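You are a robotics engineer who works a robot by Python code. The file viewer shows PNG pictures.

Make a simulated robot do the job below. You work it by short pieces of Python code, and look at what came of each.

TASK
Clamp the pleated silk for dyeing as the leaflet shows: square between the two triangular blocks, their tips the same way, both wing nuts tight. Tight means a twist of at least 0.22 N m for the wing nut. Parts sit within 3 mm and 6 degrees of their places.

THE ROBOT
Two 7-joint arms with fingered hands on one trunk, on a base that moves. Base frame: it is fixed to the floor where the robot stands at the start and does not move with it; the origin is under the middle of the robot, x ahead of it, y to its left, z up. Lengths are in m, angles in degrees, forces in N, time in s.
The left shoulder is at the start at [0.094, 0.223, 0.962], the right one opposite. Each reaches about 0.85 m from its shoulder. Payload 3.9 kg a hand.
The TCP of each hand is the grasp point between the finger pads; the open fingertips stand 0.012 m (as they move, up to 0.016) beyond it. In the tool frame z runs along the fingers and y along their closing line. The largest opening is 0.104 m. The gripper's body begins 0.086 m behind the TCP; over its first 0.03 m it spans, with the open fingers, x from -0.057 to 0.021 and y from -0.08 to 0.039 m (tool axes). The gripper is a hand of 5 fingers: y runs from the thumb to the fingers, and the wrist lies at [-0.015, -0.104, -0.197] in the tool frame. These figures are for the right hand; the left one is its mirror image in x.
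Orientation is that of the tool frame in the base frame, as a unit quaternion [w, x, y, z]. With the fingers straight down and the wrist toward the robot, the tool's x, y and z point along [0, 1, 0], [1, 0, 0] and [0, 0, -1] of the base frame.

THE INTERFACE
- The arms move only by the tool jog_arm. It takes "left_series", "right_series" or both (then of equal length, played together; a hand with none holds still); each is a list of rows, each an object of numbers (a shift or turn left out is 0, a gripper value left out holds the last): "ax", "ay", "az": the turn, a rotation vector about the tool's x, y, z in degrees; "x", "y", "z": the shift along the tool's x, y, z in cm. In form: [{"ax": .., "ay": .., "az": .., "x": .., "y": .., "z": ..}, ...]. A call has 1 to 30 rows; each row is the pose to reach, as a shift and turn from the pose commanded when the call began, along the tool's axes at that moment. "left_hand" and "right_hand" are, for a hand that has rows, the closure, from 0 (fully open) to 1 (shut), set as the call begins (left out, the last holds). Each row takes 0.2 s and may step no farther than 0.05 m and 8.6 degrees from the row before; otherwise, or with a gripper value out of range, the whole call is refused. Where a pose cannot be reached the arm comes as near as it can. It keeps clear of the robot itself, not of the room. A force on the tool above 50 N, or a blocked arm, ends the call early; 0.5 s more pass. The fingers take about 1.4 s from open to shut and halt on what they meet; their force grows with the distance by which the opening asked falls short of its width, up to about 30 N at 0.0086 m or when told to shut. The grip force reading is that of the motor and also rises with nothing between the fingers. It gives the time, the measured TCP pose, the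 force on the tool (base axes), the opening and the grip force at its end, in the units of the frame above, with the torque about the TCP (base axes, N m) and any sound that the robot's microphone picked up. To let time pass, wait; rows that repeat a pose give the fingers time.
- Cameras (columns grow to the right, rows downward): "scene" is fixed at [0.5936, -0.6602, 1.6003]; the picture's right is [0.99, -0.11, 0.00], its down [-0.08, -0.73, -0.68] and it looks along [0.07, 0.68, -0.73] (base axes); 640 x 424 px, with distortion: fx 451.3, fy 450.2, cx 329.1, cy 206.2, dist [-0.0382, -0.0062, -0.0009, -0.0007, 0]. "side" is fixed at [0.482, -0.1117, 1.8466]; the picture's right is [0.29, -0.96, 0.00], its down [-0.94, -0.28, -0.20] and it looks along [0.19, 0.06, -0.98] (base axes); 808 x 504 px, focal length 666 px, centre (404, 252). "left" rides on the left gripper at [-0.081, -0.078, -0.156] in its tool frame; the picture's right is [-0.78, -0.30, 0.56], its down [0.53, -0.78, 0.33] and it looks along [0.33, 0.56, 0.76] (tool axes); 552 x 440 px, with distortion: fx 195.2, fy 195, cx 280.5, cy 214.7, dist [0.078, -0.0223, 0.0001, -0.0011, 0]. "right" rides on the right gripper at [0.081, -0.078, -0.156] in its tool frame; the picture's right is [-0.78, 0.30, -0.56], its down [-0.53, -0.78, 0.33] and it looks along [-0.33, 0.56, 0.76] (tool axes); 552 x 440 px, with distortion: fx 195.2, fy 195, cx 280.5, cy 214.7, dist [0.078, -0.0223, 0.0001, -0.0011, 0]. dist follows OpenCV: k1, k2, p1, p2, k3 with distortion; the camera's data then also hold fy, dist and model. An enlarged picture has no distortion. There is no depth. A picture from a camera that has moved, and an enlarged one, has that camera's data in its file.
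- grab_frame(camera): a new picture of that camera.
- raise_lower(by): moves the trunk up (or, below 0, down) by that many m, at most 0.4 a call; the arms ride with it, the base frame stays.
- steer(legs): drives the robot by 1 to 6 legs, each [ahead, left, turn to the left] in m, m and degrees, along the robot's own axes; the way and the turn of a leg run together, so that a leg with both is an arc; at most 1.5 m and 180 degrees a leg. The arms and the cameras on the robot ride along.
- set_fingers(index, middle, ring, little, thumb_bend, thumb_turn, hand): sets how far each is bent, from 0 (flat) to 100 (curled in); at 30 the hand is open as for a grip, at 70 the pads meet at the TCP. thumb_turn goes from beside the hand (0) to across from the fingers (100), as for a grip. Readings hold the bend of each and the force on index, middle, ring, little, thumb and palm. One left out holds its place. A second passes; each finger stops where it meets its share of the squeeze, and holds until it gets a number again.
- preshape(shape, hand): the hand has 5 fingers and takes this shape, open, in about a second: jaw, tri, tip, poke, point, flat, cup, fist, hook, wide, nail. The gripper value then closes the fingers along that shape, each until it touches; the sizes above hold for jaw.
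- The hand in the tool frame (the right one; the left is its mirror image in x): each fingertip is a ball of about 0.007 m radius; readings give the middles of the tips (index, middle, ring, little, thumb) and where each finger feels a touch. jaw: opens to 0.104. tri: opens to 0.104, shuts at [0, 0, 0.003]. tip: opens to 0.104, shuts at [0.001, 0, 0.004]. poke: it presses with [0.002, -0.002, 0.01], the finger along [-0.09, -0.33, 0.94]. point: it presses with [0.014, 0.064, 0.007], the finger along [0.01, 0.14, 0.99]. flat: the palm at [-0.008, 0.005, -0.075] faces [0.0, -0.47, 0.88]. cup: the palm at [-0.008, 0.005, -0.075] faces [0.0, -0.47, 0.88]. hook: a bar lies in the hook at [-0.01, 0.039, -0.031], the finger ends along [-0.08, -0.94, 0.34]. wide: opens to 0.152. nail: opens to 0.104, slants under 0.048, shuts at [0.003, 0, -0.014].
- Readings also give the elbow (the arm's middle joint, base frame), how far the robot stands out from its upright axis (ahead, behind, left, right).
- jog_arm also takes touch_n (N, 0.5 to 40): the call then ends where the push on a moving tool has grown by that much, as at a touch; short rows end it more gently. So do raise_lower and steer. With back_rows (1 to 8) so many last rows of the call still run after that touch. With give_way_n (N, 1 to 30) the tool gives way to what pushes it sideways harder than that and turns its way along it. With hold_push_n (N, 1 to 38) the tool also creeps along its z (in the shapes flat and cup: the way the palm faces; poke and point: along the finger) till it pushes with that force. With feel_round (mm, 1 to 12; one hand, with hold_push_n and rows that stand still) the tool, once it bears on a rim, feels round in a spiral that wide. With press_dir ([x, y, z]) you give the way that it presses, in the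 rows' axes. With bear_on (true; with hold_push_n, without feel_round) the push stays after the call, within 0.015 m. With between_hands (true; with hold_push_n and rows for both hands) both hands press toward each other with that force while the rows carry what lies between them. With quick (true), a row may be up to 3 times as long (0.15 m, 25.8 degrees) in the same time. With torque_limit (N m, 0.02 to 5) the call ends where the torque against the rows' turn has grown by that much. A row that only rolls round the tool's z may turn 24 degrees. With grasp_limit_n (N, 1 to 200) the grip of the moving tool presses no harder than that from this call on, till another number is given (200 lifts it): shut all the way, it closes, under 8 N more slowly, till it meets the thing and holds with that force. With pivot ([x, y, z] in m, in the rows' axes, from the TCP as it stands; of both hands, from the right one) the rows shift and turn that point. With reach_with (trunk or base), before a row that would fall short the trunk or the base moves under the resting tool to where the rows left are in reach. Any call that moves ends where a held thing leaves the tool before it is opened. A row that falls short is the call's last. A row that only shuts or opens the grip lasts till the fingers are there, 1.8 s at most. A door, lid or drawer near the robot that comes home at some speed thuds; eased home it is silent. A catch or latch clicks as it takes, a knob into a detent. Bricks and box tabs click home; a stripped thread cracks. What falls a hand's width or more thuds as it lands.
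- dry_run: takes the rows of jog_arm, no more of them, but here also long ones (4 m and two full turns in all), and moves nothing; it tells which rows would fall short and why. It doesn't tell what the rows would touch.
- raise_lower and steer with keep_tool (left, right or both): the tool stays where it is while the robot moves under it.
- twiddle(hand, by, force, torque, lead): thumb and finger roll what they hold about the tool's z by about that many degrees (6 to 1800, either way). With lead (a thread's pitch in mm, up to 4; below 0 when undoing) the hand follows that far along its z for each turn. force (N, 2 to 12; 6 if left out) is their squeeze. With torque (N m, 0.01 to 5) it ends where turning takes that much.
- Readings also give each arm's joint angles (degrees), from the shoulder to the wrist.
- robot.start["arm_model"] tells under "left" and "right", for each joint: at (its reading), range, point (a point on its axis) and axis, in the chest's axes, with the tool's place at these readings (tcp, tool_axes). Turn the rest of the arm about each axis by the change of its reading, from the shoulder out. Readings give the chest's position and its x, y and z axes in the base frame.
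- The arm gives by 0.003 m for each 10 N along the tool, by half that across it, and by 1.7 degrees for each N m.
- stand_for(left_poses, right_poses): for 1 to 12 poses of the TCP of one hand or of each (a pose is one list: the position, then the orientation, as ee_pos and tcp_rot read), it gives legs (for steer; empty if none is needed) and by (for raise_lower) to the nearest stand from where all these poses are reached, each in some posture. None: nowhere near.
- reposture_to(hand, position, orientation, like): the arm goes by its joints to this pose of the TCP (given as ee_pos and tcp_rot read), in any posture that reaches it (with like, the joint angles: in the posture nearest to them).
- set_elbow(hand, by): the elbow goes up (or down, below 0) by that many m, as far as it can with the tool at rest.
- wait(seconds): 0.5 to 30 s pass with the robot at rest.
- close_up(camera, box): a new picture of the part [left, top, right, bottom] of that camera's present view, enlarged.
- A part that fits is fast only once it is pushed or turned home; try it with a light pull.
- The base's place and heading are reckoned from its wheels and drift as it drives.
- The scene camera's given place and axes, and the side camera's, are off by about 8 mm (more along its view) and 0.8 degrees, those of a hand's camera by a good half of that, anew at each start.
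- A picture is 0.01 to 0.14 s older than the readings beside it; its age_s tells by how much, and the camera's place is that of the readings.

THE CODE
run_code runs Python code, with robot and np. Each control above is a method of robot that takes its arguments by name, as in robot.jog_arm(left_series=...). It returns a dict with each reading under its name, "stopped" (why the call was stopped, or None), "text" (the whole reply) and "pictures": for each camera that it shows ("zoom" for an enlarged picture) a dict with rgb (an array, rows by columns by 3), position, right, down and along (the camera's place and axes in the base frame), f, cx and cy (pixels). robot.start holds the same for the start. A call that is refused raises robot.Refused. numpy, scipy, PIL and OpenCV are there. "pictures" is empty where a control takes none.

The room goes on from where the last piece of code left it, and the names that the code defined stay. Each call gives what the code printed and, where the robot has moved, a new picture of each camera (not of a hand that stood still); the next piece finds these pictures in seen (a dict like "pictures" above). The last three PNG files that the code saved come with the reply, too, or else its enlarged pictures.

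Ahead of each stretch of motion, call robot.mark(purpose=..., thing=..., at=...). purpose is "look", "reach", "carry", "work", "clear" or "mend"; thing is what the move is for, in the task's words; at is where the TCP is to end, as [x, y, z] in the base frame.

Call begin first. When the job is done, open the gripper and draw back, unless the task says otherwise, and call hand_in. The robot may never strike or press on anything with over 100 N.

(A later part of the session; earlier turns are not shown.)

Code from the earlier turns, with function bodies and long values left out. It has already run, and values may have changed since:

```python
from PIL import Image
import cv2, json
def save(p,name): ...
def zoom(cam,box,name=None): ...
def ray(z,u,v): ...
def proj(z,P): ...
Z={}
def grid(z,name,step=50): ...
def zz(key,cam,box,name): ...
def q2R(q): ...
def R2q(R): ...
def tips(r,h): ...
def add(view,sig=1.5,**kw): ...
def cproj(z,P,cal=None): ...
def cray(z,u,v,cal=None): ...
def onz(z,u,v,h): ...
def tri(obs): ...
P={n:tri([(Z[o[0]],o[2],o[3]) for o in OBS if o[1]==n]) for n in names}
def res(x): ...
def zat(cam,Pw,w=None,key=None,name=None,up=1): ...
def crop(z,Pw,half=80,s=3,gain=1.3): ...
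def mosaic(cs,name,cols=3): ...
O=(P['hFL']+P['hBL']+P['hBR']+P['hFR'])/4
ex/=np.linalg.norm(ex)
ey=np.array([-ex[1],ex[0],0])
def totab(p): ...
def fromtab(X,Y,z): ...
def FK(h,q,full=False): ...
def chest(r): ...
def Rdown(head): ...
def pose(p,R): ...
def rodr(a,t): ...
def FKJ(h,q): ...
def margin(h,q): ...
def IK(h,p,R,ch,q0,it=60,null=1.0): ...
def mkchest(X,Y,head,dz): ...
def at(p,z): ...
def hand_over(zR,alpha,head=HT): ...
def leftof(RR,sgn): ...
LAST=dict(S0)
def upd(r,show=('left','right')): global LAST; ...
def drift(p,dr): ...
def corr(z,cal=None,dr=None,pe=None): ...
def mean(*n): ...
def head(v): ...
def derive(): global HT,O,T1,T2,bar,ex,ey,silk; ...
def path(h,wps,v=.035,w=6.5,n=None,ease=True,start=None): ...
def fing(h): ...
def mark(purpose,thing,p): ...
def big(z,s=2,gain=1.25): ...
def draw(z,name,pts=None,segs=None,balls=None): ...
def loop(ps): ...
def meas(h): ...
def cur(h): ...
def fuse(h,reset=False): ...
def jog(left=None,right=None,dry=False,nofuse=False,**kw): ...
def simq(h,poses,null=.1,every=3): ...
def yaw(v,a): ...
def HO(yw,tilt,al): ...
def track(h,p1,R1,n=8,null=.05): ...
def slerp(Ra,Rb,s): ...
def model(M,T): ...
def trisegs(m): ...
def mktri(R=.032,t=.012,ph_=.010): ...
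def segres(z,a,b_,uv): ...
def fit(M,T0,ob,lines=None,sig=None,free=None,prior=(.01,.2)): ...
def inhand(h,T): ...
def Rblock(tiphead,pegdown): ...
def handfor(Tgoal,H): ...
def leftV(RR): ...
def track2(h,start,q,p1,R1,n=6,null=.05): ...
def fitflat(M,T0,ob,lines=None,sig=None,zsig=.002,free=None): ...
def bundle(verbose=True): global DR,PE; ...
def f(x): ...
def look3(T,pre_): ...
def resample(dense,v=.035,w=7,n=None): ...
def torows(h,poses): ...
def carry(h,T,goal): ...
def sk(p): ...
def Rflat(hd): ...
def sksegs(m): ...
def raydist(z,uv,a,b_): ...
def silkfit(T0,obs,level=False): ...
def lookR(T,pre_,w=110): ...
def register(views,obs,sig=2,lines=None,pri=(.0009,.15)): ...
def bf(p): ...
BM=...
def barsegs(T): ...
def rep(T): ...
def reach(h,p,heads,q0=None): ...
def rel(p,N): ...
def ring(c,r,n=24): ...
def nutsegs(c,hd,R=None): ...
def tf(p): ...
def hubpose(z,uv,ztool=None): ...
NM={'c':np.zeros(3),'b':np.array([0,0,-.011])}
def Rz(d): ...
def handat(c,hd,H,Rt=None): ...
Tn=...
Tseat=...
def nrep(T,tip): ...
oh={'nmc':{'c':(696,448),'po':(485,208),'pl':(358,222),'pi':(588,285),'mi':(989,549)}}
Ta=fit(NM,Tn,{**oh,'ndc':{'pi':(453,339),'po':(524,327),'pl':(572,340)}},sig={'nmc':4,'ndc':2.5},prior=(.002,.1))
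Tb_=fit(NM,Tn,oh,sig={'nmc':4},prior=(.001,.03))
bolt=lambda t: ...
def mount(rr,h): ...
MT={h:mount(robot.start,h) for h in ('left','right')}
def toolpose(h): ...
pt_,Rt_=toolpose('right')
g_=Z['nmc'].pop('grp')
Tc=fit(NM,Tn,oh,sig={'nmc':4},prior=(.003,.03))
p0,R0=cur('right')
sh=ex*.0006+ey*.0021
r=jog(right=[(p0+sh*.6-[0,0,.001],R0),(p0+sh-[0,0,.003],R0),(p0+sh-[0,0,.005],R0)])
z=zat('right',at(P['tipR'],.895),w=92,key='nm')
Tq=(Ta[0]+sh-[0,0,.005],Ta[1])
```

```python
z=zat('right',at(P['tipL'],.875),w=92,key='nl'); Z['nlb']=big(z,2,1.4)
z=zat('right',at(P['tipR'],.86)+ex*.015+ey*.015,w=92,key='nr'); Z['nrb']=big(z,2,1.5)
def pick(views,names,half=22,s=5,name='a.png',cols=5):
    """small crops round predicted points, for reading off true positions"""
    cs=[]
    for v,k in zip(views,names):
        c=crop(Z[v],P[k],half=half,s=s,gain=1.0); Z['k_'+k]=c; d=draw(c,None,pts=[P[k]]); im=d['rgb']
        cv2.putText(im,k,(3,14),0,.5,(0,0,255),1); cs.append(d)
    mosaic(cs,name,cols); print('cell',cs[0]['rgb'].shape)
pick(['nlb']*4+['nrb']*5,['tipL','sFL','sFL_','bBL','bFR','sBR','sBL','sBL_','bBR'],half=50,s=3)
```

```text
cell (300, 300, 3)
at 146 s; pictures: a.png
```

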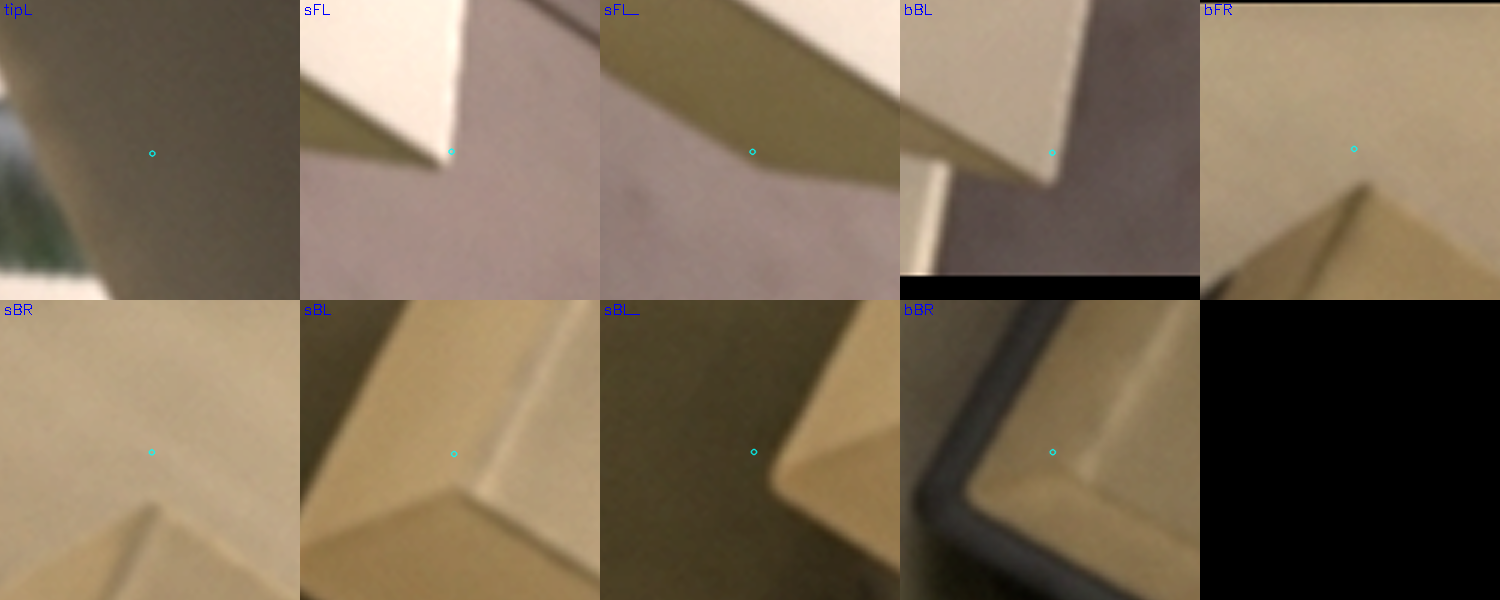

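```python
def regpick(obs,extra,sig=7):
    o=[('k_'+k,k,(u%300,v%300)) for k,(u,v) in obs.items()]
    register(['k_'+k for k in obs]+extra,o,sig=sig)
regpick({'sFL':(446,168),'sFL_':(760,169),'bBL':(1053,184),'bFR':(1367,184),'sBR':(157,505),'sBL':(468,490),'sBL_':(769,484),'bBR':(1070,474)},['nmc2'])
oh={'nmc2':{'c':(657,513),'po':(447,272),'pl':(320,287),'pi':(549,349),'mi':(950,613)}}
Ta=fit(NM,Tq,{**oh,'ndc2':{'pi':(479,310),'po':(549,297),'pl':(596,310)}},sig={'nmc2':4,'ndc2':2.5},prior=(.002,.1)); nrep(Ta,P['tipR'])
```

```text
reg [ 0.02 -0.86 -1.2 ] [ 0.11 -0.04  0.04] res [ 0.5  0.8 -1.1  0.7  0.4 -1.4 -0.3 -0.1  0.6 -1.9 -0.1  0.1 -0.2  0.4  0.   1.2]
fit d mm [ 1.27 -0.12  0.81] deg [ 0.33  0.07 -0.15] sd [0.16 0.1  0.21] [1.19 0.6  0.44] offs [] rms 0.44 max 1.0
bottom X 0.58 Y 1.34 Z 3.22 | top X 0.46 Y 1.18 Z 14.22 | axis tilt X -0.6 Y -0.8 | wings -65.6
at 146 s; pictures: none, as the robot has not moved
```

```python
p0,R0=cur('right'); sh=-ex*.00035-ey*.00085
r=jog(right=[(p0+sh*min(1,d/.0012)-[0,0,d],R0) for d in (.0008,.002,.003,.004,.005,.006,.007)],touch_n=1.8); fing('right'); print(r.get('right_touch'),r.get('heard'))
z=zat('side',P['tipR'],w=134,key='nd'); Z['ndc2']=crop(z,P['tipR'],half=130,s=3,gain=1.4)
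z=zat('right',at(P['tipR'],.895),w=92,key='nm'); Z['nmc2']=crop(z,at(P['tipR'],.895),half=130,s=4,gain=1.5)
Tq=(at(P['tipR'],.8927+.010),Ta[1])
draw(Z['ndc2'],'b.png',pts=list(model(NM,Tq).values())); draw(Z['nmc2'],'c.png',pts=list(model(NM,Tq).values())+[P['sBR']])
z=zat('right',at(P['tipL'],.875),w=92,key='nl'); Z['nlb']=big(z,2,1.4)
z=zat('right',at(P['tipR'],.86)+ex*.015+ey*.015,w=92,key='nr'); Z['nrb']=big(z,2,1.5)
pick(['nlb']*3+['nrb']*5,['sFL','sFL_','bBL','bFR','sBR','sBL','sBL_','bBR'],half=50,s=3,cols=4)
```

```text
t 147.9 stopped: None
  right p [0.595, 0.1467, 0.9015] head -155.0 z [-0.006  0.002 -1.   ] F [0.5, 0.8, 0.6] T [0.05, -0.03, 0.0] gap 0.0089 grip 3.8 q [90.6, -5.9, -89.1, 45.8, 117.9, -108.7, -120.6]
    right meas-cmd mm [-0.2  0.1  1.6] deg [-0.16 -0.13  0.01]
   ["right joints allow a turn about the tool's z of: [280.0, -50.0]"]
right tips [[0.0011, 0.0124, 0.0043], [-0.0072, -0.0044, -0.0536], [-0.0247, -0.0059, -0.0624], [-0.0363, -0.0069, -0.0675], [0.0002, -0.0131, 0.0042]] bend [66.0, 98.0, 100.0, 100.0, 67.0, 100.0] forces [3.5, 0.0, 0.0, 0.1, 3.7, 0.0]
[[-0.0009, 0.007, 0.0039], None, None, None, [-0.0017, -0.0063, 0.0044]] None
cell (300, 300, 3)
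at 148 s; pictures: scene, right, side, b.png, c.png, a.png
```

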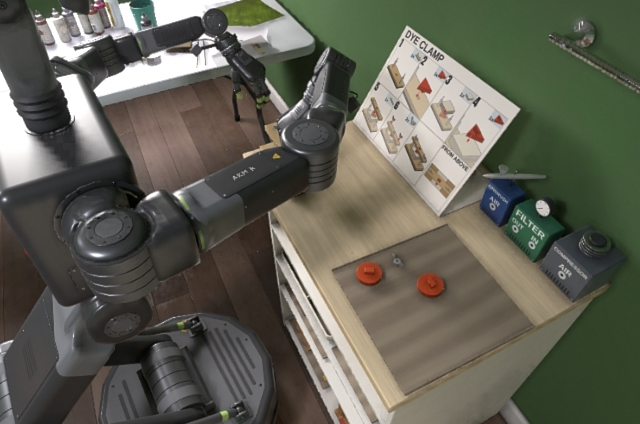

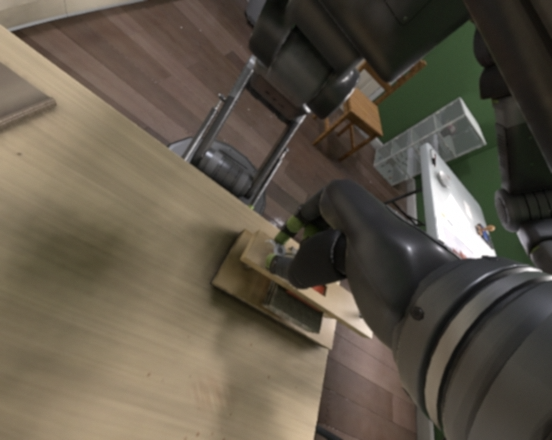

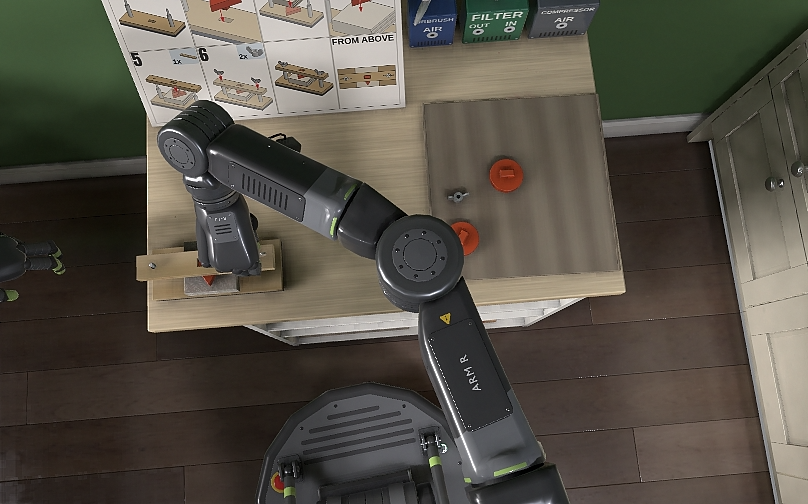

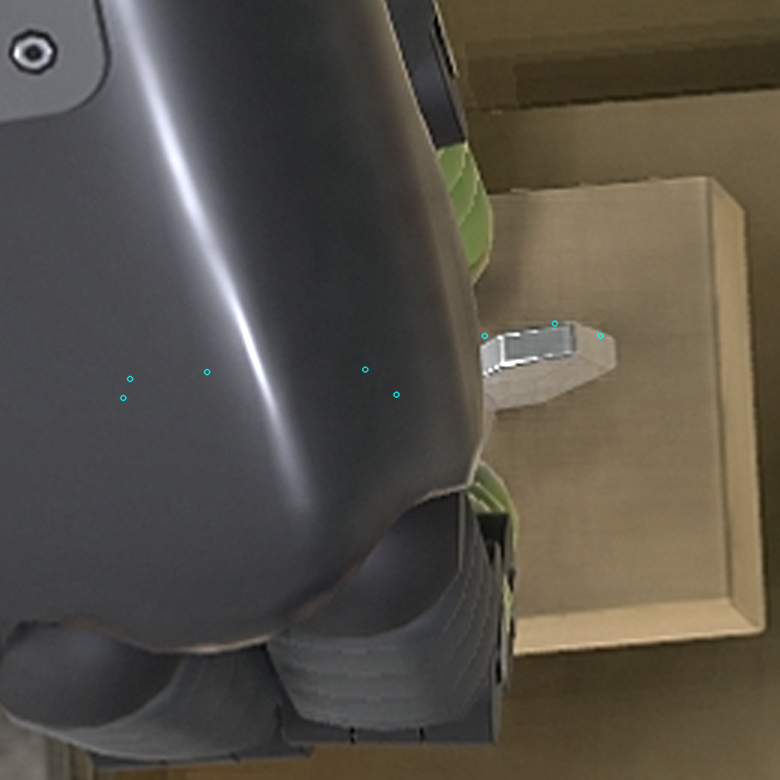

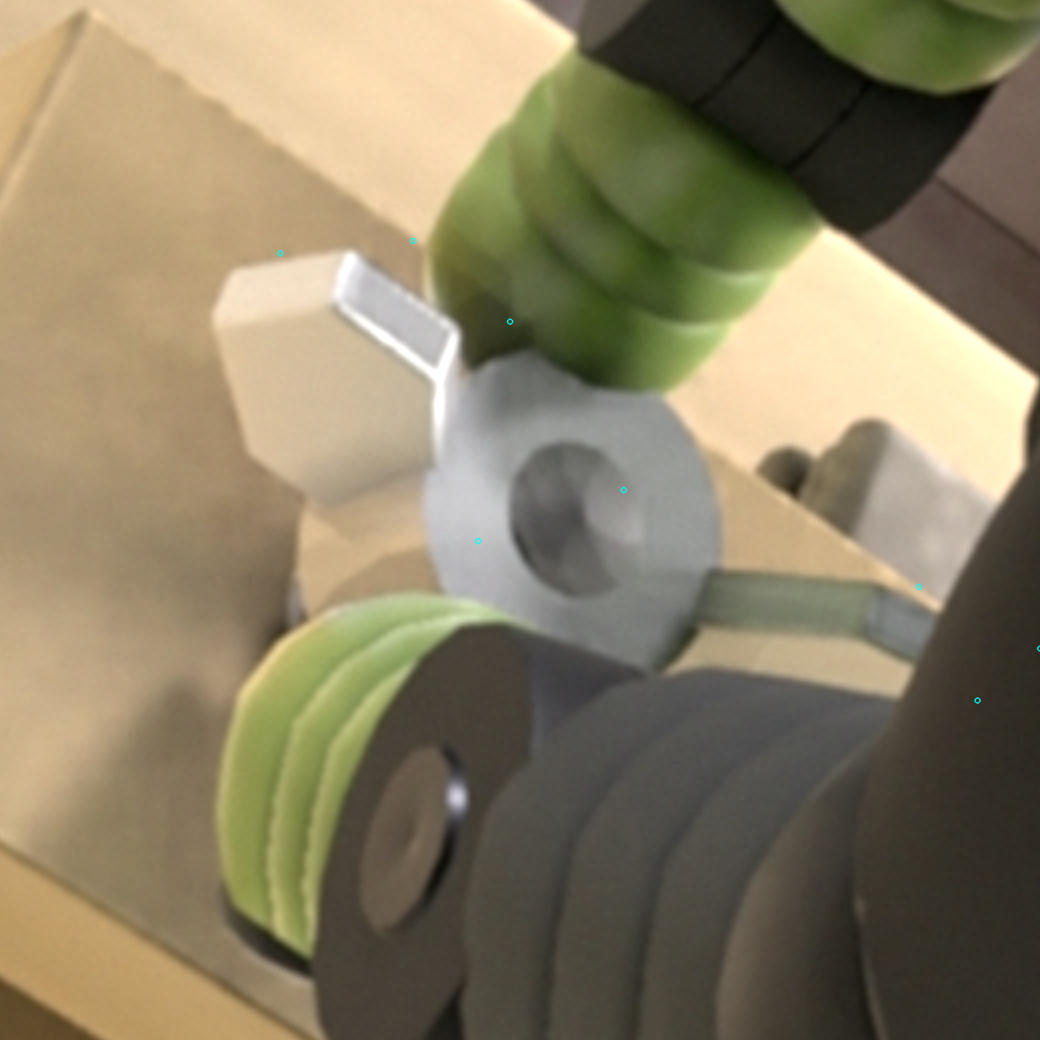

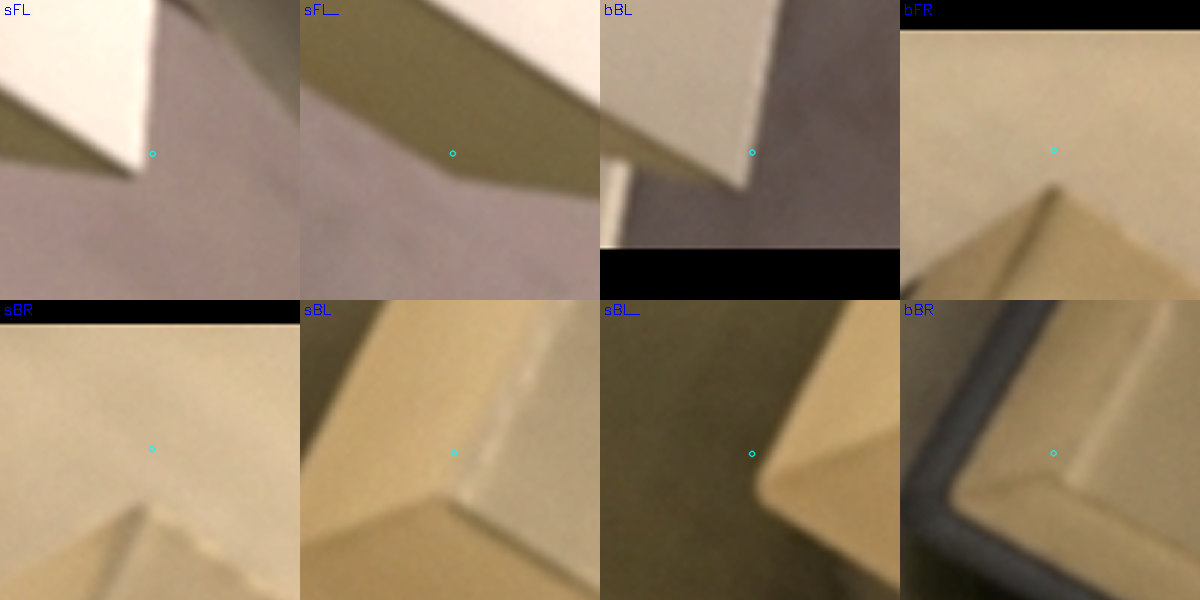

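```python
regpick({'sFL':(139,177),'sFL_':(456,178),'bBL':(747,189),'bFR':(1055,186),'sBR':(146,503),'sBL':(453,497),'sBL_':(755,492),'bBR':(1060,479)},['nmc2'])
oh={'nmc2':{'c':(576,519),'po':(344,277),'pl':(222,296),'pi':(448,353),'mi':(871,609)}}
Ta=fit(NM,Tq,{**oh,'ndc2':{'pi':(502,350),'po':(573,338),'pl':(615,352)}},sig={'nmc2':4,'ndc2':2.5},prior=(.003,.1)); nrep(Ta,P['tipR'])
draw(Z['nmc2'],'a.png',segs=nutsegs(Ta[0],0,Ta[1])+bolt(P['tipR']))
```

```text
reg [ 0.3  -0.97 -0.89] [ 0.1  -0.04  0.04] res [ 0.8  0.8 -1.4  0.5  0.3 -1.3  0.   0.1  0.6 -1.6  0.2 -0.3 -0.3  0.3 -0.2  1.4]
fit d mm [-0.35 -0.37 -3.18] deg [-0.02  3.5  -0.03] sd [0.17 0.1  0.22] [1.19 0.65 0.46] offs [] rms 0.36 max 1.1
bottom X -0.33 Y -0.34 Z -4.08 | top X 0.22 Y -0.46 Z 6.90 | axis tilt X 2.9 Y -0.6 | wings -65.6
at 148 s; pictures: a.png
```

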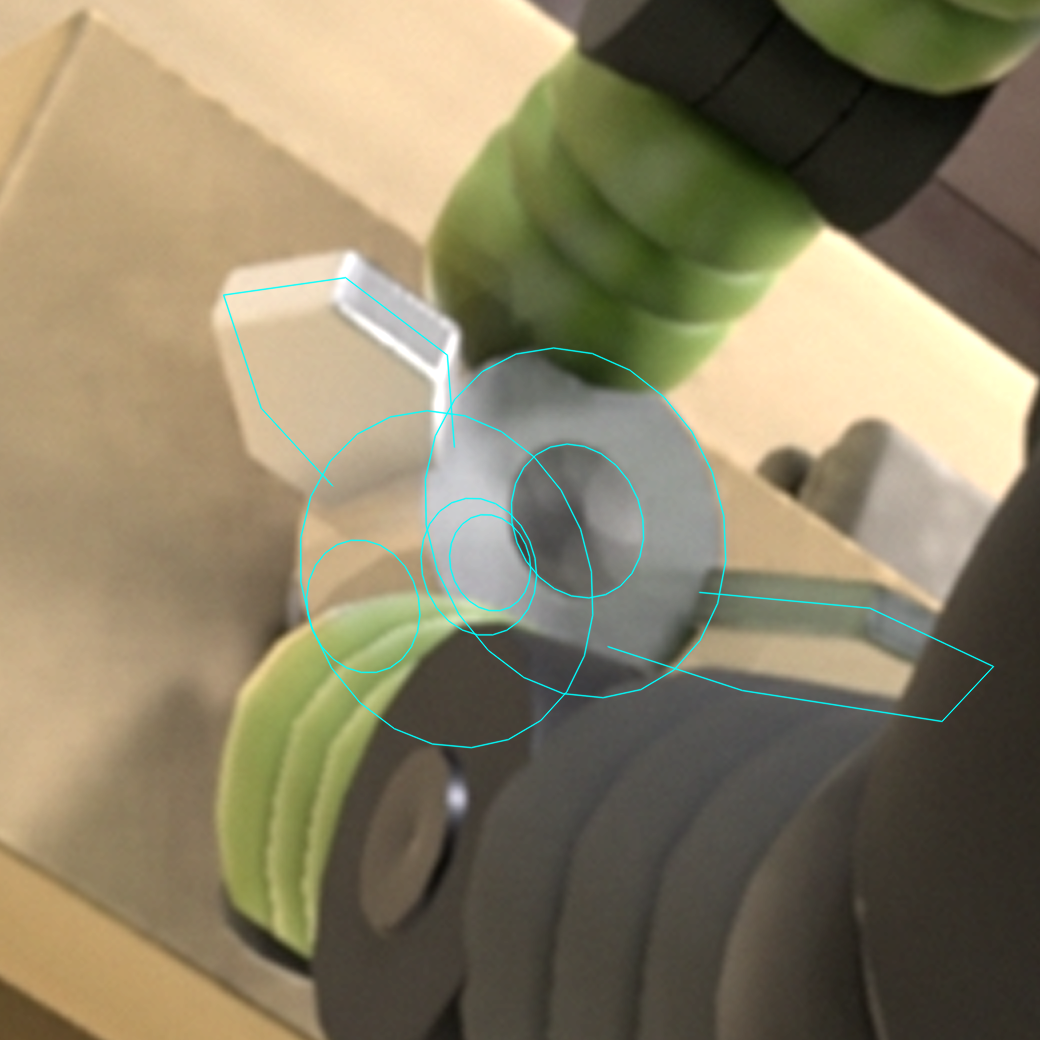

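```python
mark('work','wing nut',at(P['tipR'],.899))
def turn(h,deg,piv,step=8.4,shift=(0,0,0),**kw):
    n=int(np.ceil(abs(deg)/step)); a=np.linspace(0,deg,n+1)[1:]
    rows=[dict(az=float(x),x=shift[0]*100*min(1,(i+1)/3),y=shift[1]*100*min(1,(i+1)/3),z=shift[2]*100*(i+1)/n) for i,x in enumerate(a)]
    r=robot.jog_arm(**{h+'_series':rows},pivot=list(piv),**kw); upd(r,[h]); fuse(h,True)
    extra=[l for l in r['text'].split('\n') if not l.startswith(('left_','right_','clock','trunk','robot x','stands','chest'))]
    print('  ',extra); fing(h); print(r.get(h+'_touch'))
    return r
r=turn('right',117,(-.0016,.0001,0),shift=(-.0004,-.0003,0),hold_push_n=2,torque_limit=0.15)
def nutlook(tip,zc=.897,name='a.png',hand='right'):
    z=zat('side',tip,w=134,key='nd'); Z['ndc']=crop(z,at(tip,zc),half=130,s=3,gain=1.4)
    z=zat('scene',tip,w=106,key='ns'); Z['nsc']=crop(z,at(tip,zc),half=130,s=3,gain=1.4)
    z=zat(hand,at(tip,zc),w=92,key='nm'); Z['nmc']=crop(z,at(tip,zc),half=195,s=2,gain=1.5)
    o='left' if hand=='right' else 'right'
    z=zat(o,at(tip,zc),w=92,key='no'); Z['noc']=crop(z,at(tip,zc),half=195,s=2,gain=1.3)
    mosaic([draw(Z[k],None,pts=[tip]) for k in ('ndc','nsc','nmc','noc')],name,2)
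nutlook(P['tipR'])
```

```text
t 151.2 stopped: None
  right p [0.5909, 0.1486, 0.8974] head 87.8 z [-0.002  0.002 -1.   ] F [-3.0, 1.6, 1.9] T [0.04, 0.03, 0.03] gap 0.0089 grip 7.7 q [91.5, 24.6, -93.1, 103.8, 71.7, -51.8, 25.3]
   ["right joints allow a turn about the tool's z of: [160.0, -170.0]"]
right tips [[0.0014, 0.0112, 0.0042], [-0.0082, -0.0028, -0.0577], [-0.0249, -0.0036, -0.066], [-0.0368, -0.0058, -0.0699], [0.0003, -0.012, 0.0025]] bend [66.0, 100.0, 100.0, 100.0, 67.0, 100.0] forces [9.2, 0.1, 0.1, 0.0, 6.9, 0.1]
[[-0.0006, 0.0075, 0.0044], None, None, None, [-0.0002, -0.0061, 0.0026]]
at 151 s; pictures: scene, right, side, a.png
```

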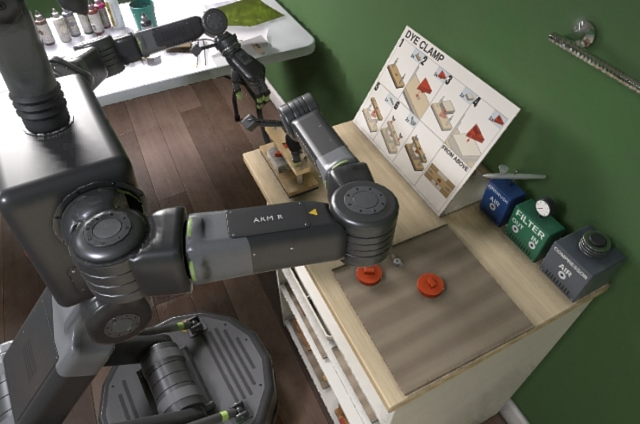

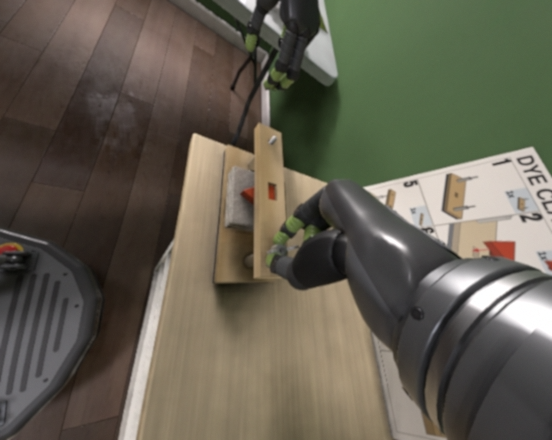

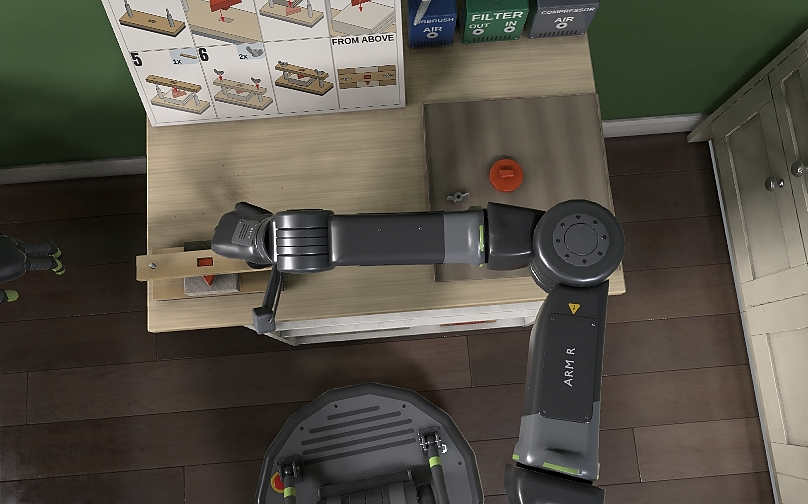

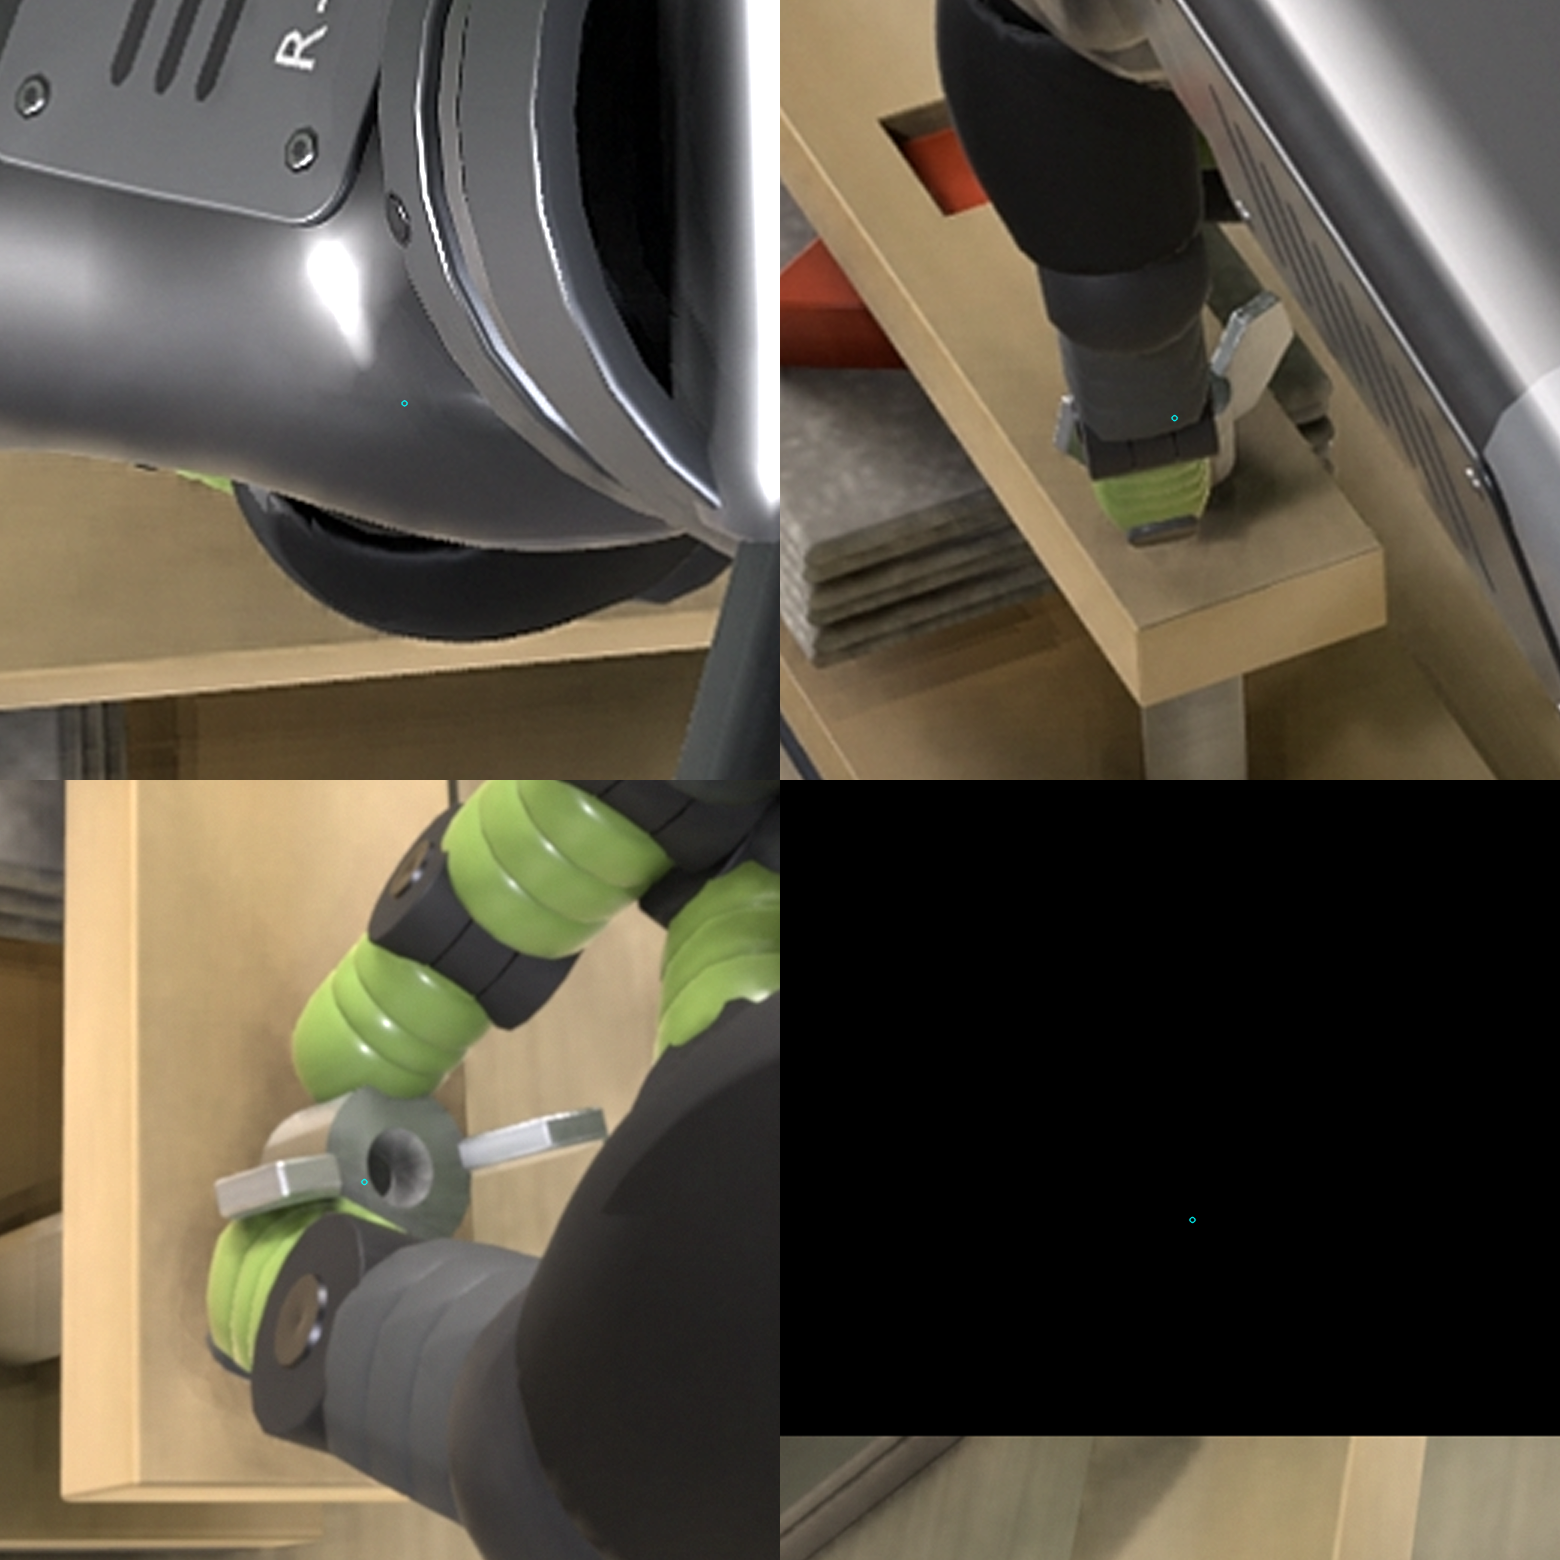

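```python
for k,uv in {'sBR':(359,627),'sBL':(601,545),'sBR_':(361,706),'sBL_':(606,624)}.items(): print(k,(np.array(uv)-cproj(Z['nsc'],P[k])).round(1))
register(['nmc'],[('nmc','sBR',(137,703)),('nmc','sBR_',(63,717))],sig=2.5)
T0=(at(P['tipR'],.897),Rz(-65.6-82))
Ta=fit(NM,T0,{'nmc':{'c':(400,387),'pi':(333,390),'po':(283,399),'pl':(220,418),'mi':(547,353),'mo':(603,342)},'nsc':{'mi':(456,321),'mo':(491,295),'po':(286,400)}},sig={'nmc':2.5,'nsc':4},prior=(.003,.2),free={'nmc':.0005}); nrep(Ta,P['tipR'])
mosaic([draw(Z[k],None,segs=nutsegs(Ta[0],0,Ta[1])+bolt(P['tipR'])) for k in ('nsc','nmc')],'a.png',2)
pt_,Rt_=toolpose('right'); print('tool by picture',pt_,'nut in tool',Rt_.T@(Ta[0]-pt_)*1000)
```

```text
sBR [ 5.8 -4. ]
sBL [ 0.1 -0.1]
sBR_ [ 1.5 -3.4]
sBL_ [1.1 0.4]
reg [-0.76  0.44 -0.26] [-0.06 -0.08  0.01] res [ 0.  -0.3 -0.2  0.4]
fit d mm [-0.16 -0.06 -0.32] deg [ 0.25 -0.77  2.08] sd [0.32 0.69 0.69] [1.51 0.67 0.36] offs [-0.1  0.2  0.3] rms 0.48 max 1.4
bottom X 0.07 Y -0.31 Z -6.94 | top X -0.01 Y -0.18 Z 4.06 | axis tilt X -0.4 Y 0.7 | wings -145.5
tool by picture [0.5926 0.1485 0.8952] nut in tool [-1.6555 -0.2331 -1.4482]
at 151 s; pictures: a.png
```

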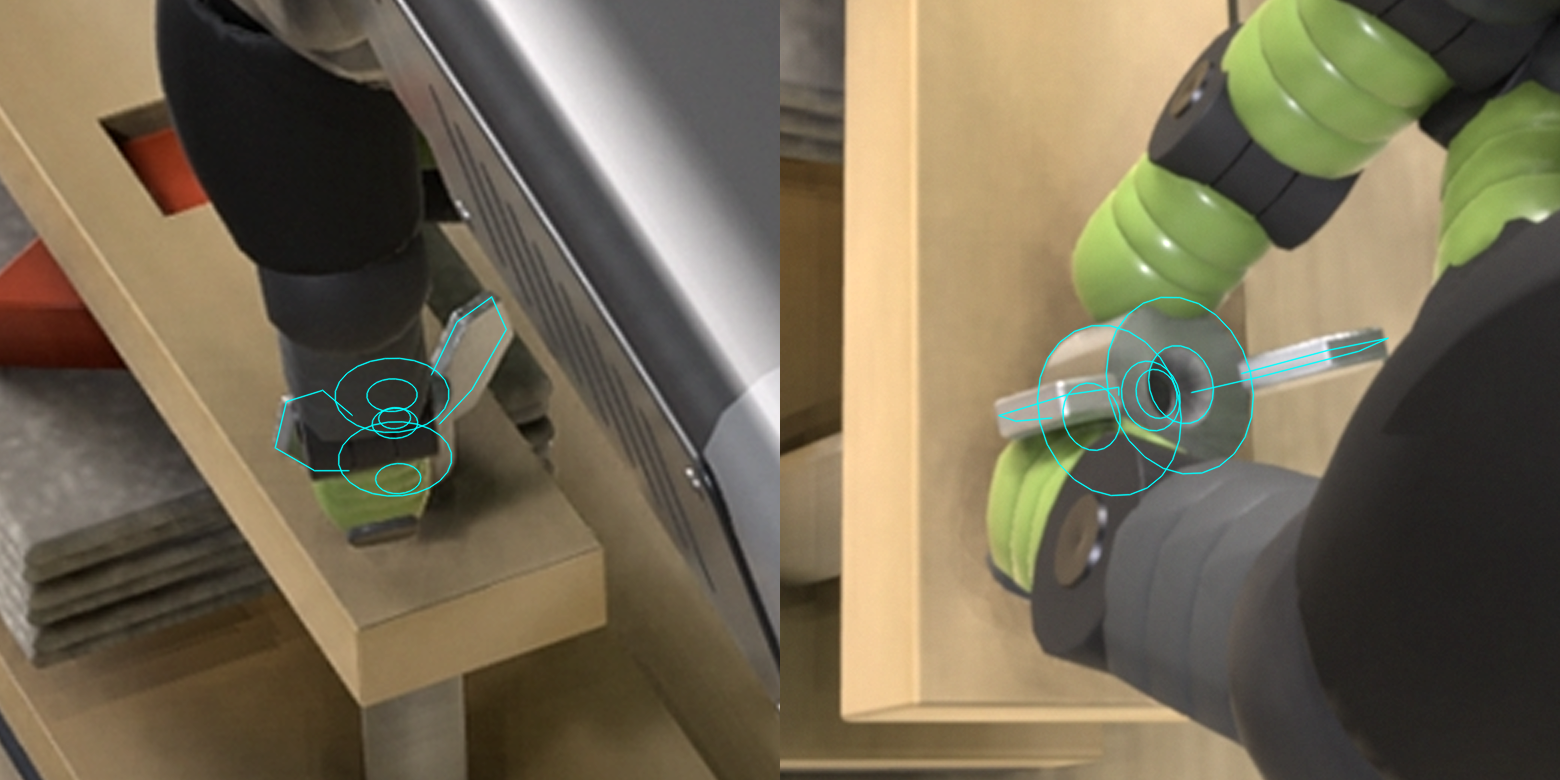

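```python
pm,Rm=meas('right'); F=np.array(LAST['right_force']); F[2]=0
sh=Rm.T@(F/np.linalg.norm(F)*.0011); print(sh*1000)
rows=[dict(az=float(a)) for a in np.linspace(0,134,17)[1:]]
print(robot.dry_run(right_series=rows)['text'])
r=turn('right',134,(-.0016,0,0),shift=(sh[0],sh[1],0),hold_push_n=1.5,torque_limit=0.15)
nutlook(P['tipR'])
```

```text
[0.9895 0.4804 0.003 ]
every row is in reach
right fingertips at the last pose, as now bent (base frame): [[0.601, 0.141, 0.891], [0.586, 0.144, 0.953], [0.572, 0.134, 0.961], [0.562, 0.127, 0.965], [0.584, 0.157, 0.892]]
t 154.8 stopped: None
  right p [0.5956, 0.1504, 0.8969] head -46.1 z [ 0.003  0.003 -1.   ] F [3.1, 3.5, 1.5] T [0.01, 0.01, 0.01] gap 0.0099 grip 8.0 q [94.8, -9.4, -97.3, 73.2, 76.8, -116.6, 154.0]
   ["right joints allow a turn about the tool's z of: [30.0, -300.0]"]
right tips [[0.0007, 0.011, 0.003], [-0.0082, -0.0028, -0.0577], [-0.0249, -0.0036, -0.066], [-0.0368, -0.0058, -0.0699], [0.0012, -0.0119, 0.0032]] bend [67.0, 100.0, 100.0, 100.0, 67.0, 100.0] forces [8.8, 0.0, 0.0, 0.0, 8.0, 0.1]
[[0.0001, 0.0073, 0.0028], None, None, None, [0.0007, -0.0073, 0.0023]]
at 155 s; pictures: scene, right, side, a.png
```

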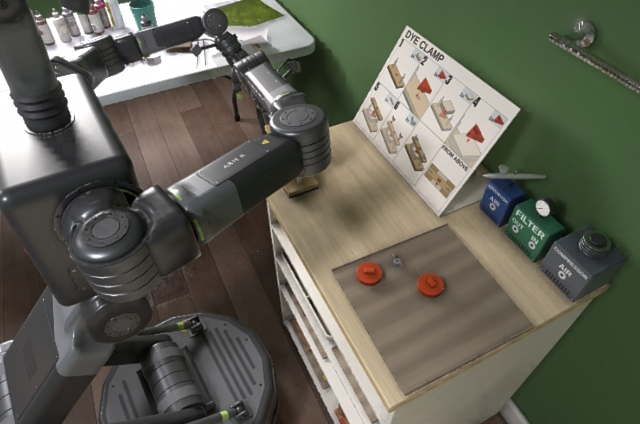

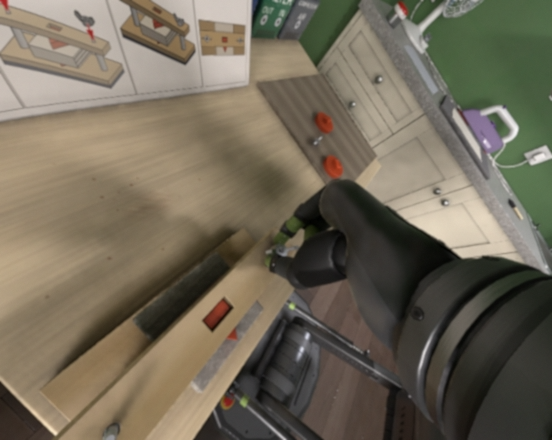

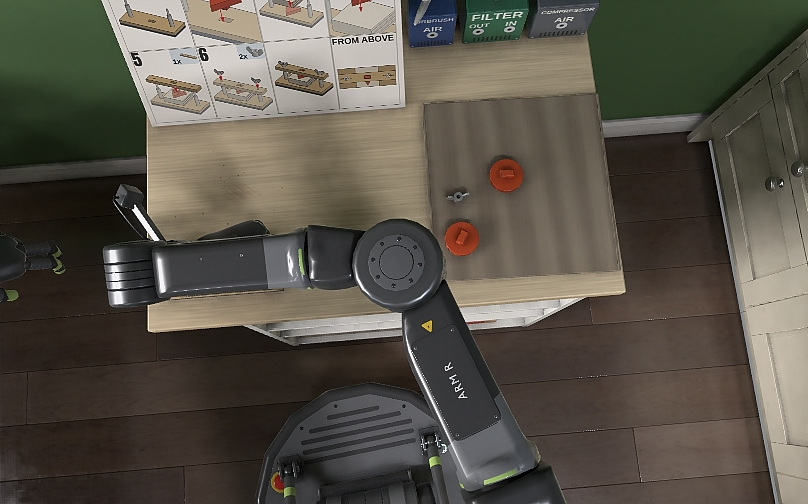

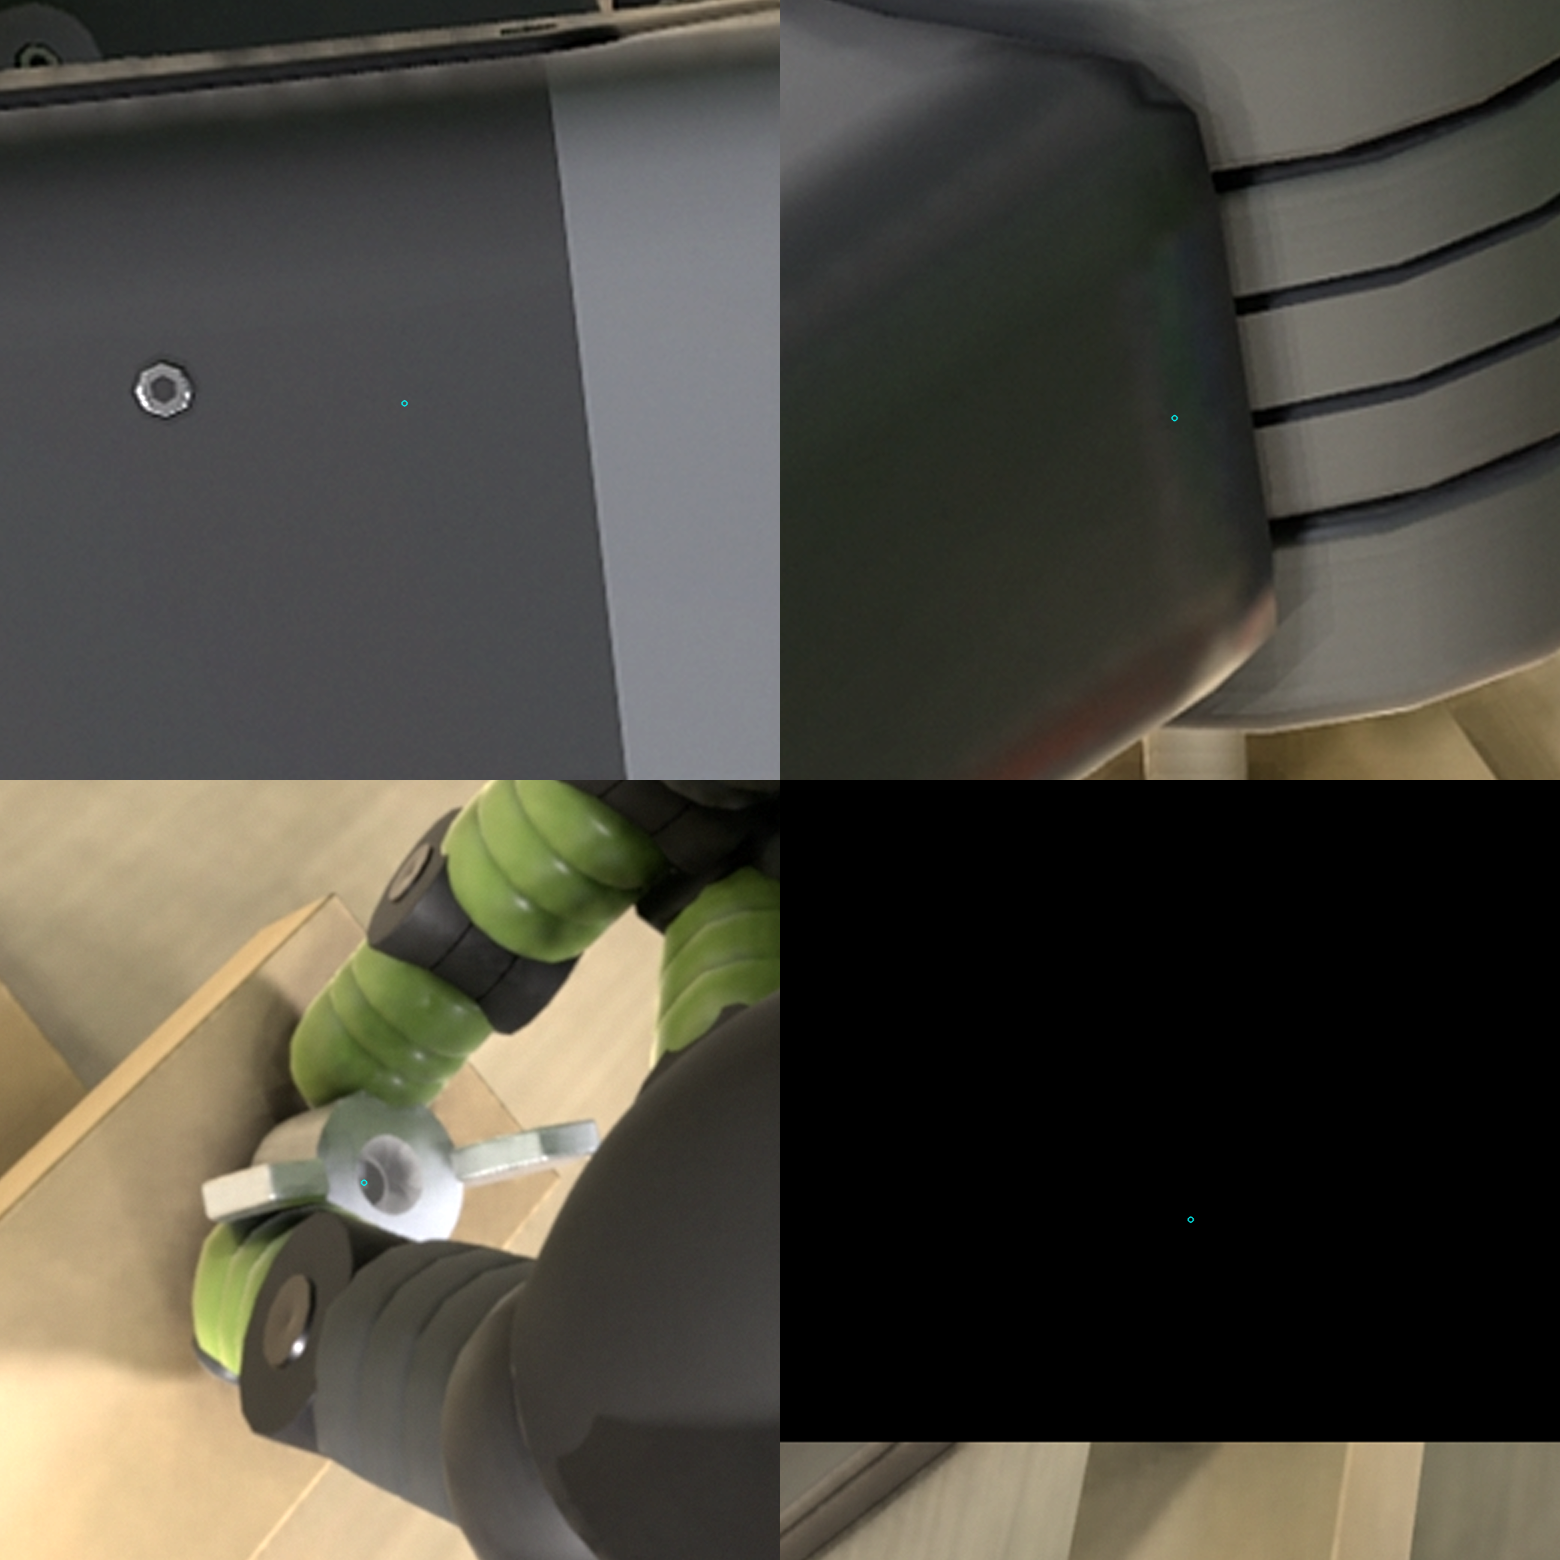

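```python
zl=zat('left',at(O,0.87)-ex*.03,w=200,key='hl4')
print(np.array(zl['position'])-Z['hl3']['position'])
a=big(Z['hl3'],2,1.3)['rgb']; b_=big(zl,2,1.3)['rgb']
Image.fromarray(b_).save('b.png')
z=zat('scene',P['bFR'],w=106,key='t'); draw(big(z,2,1.4),'c.png',pts=[P['bFR'],P['bBR'],P['bFL']])
register(['nmc'],[('nmc','sBL',(333,113)),('nmc','sBR',(556,393))],sig=2.5)
T0=(at(P['tipR'],.8964),Rz(80.5))
Ta=fit(NM,T0,{'nmc':{'c':(391,395),'pi':(324,400),'po':(270,404),'pl':(205,422),'mi':(540,364),'mo':(594,353)}},sig={'nmc':2.5},prior=(.001,.05)); nrep(Ta,P['tipR'])
draw(Z['nmc'],'a.png',segs=nutsegs(Ta[0],0,Ta[1])+bolt(P['tipR']))
```

```text
[ 0.0002  0.0007 -0.0004]
reg [ 0.15 -0.02 -0.9 ] [-0.03  0.03  0.04] res [-0.5 -1.8  0.5  1.8]
fit d mm [-0.46 -0.27 -0.02] deg [-0.72  0.42 -1.03] sd [0.15 0.58 0.75] [1.34 0.7  0.36] offs [] rms 0.54 max 1.4
bottom X 0.22 Y -0.46 Z -7.24 | top X 0.08 Y -0.53 Z 3.76 | axis tilt X -0.7 Y -0.4 | wings 79.5
at 155 s; pictures: b.png, c.png, a.png
```

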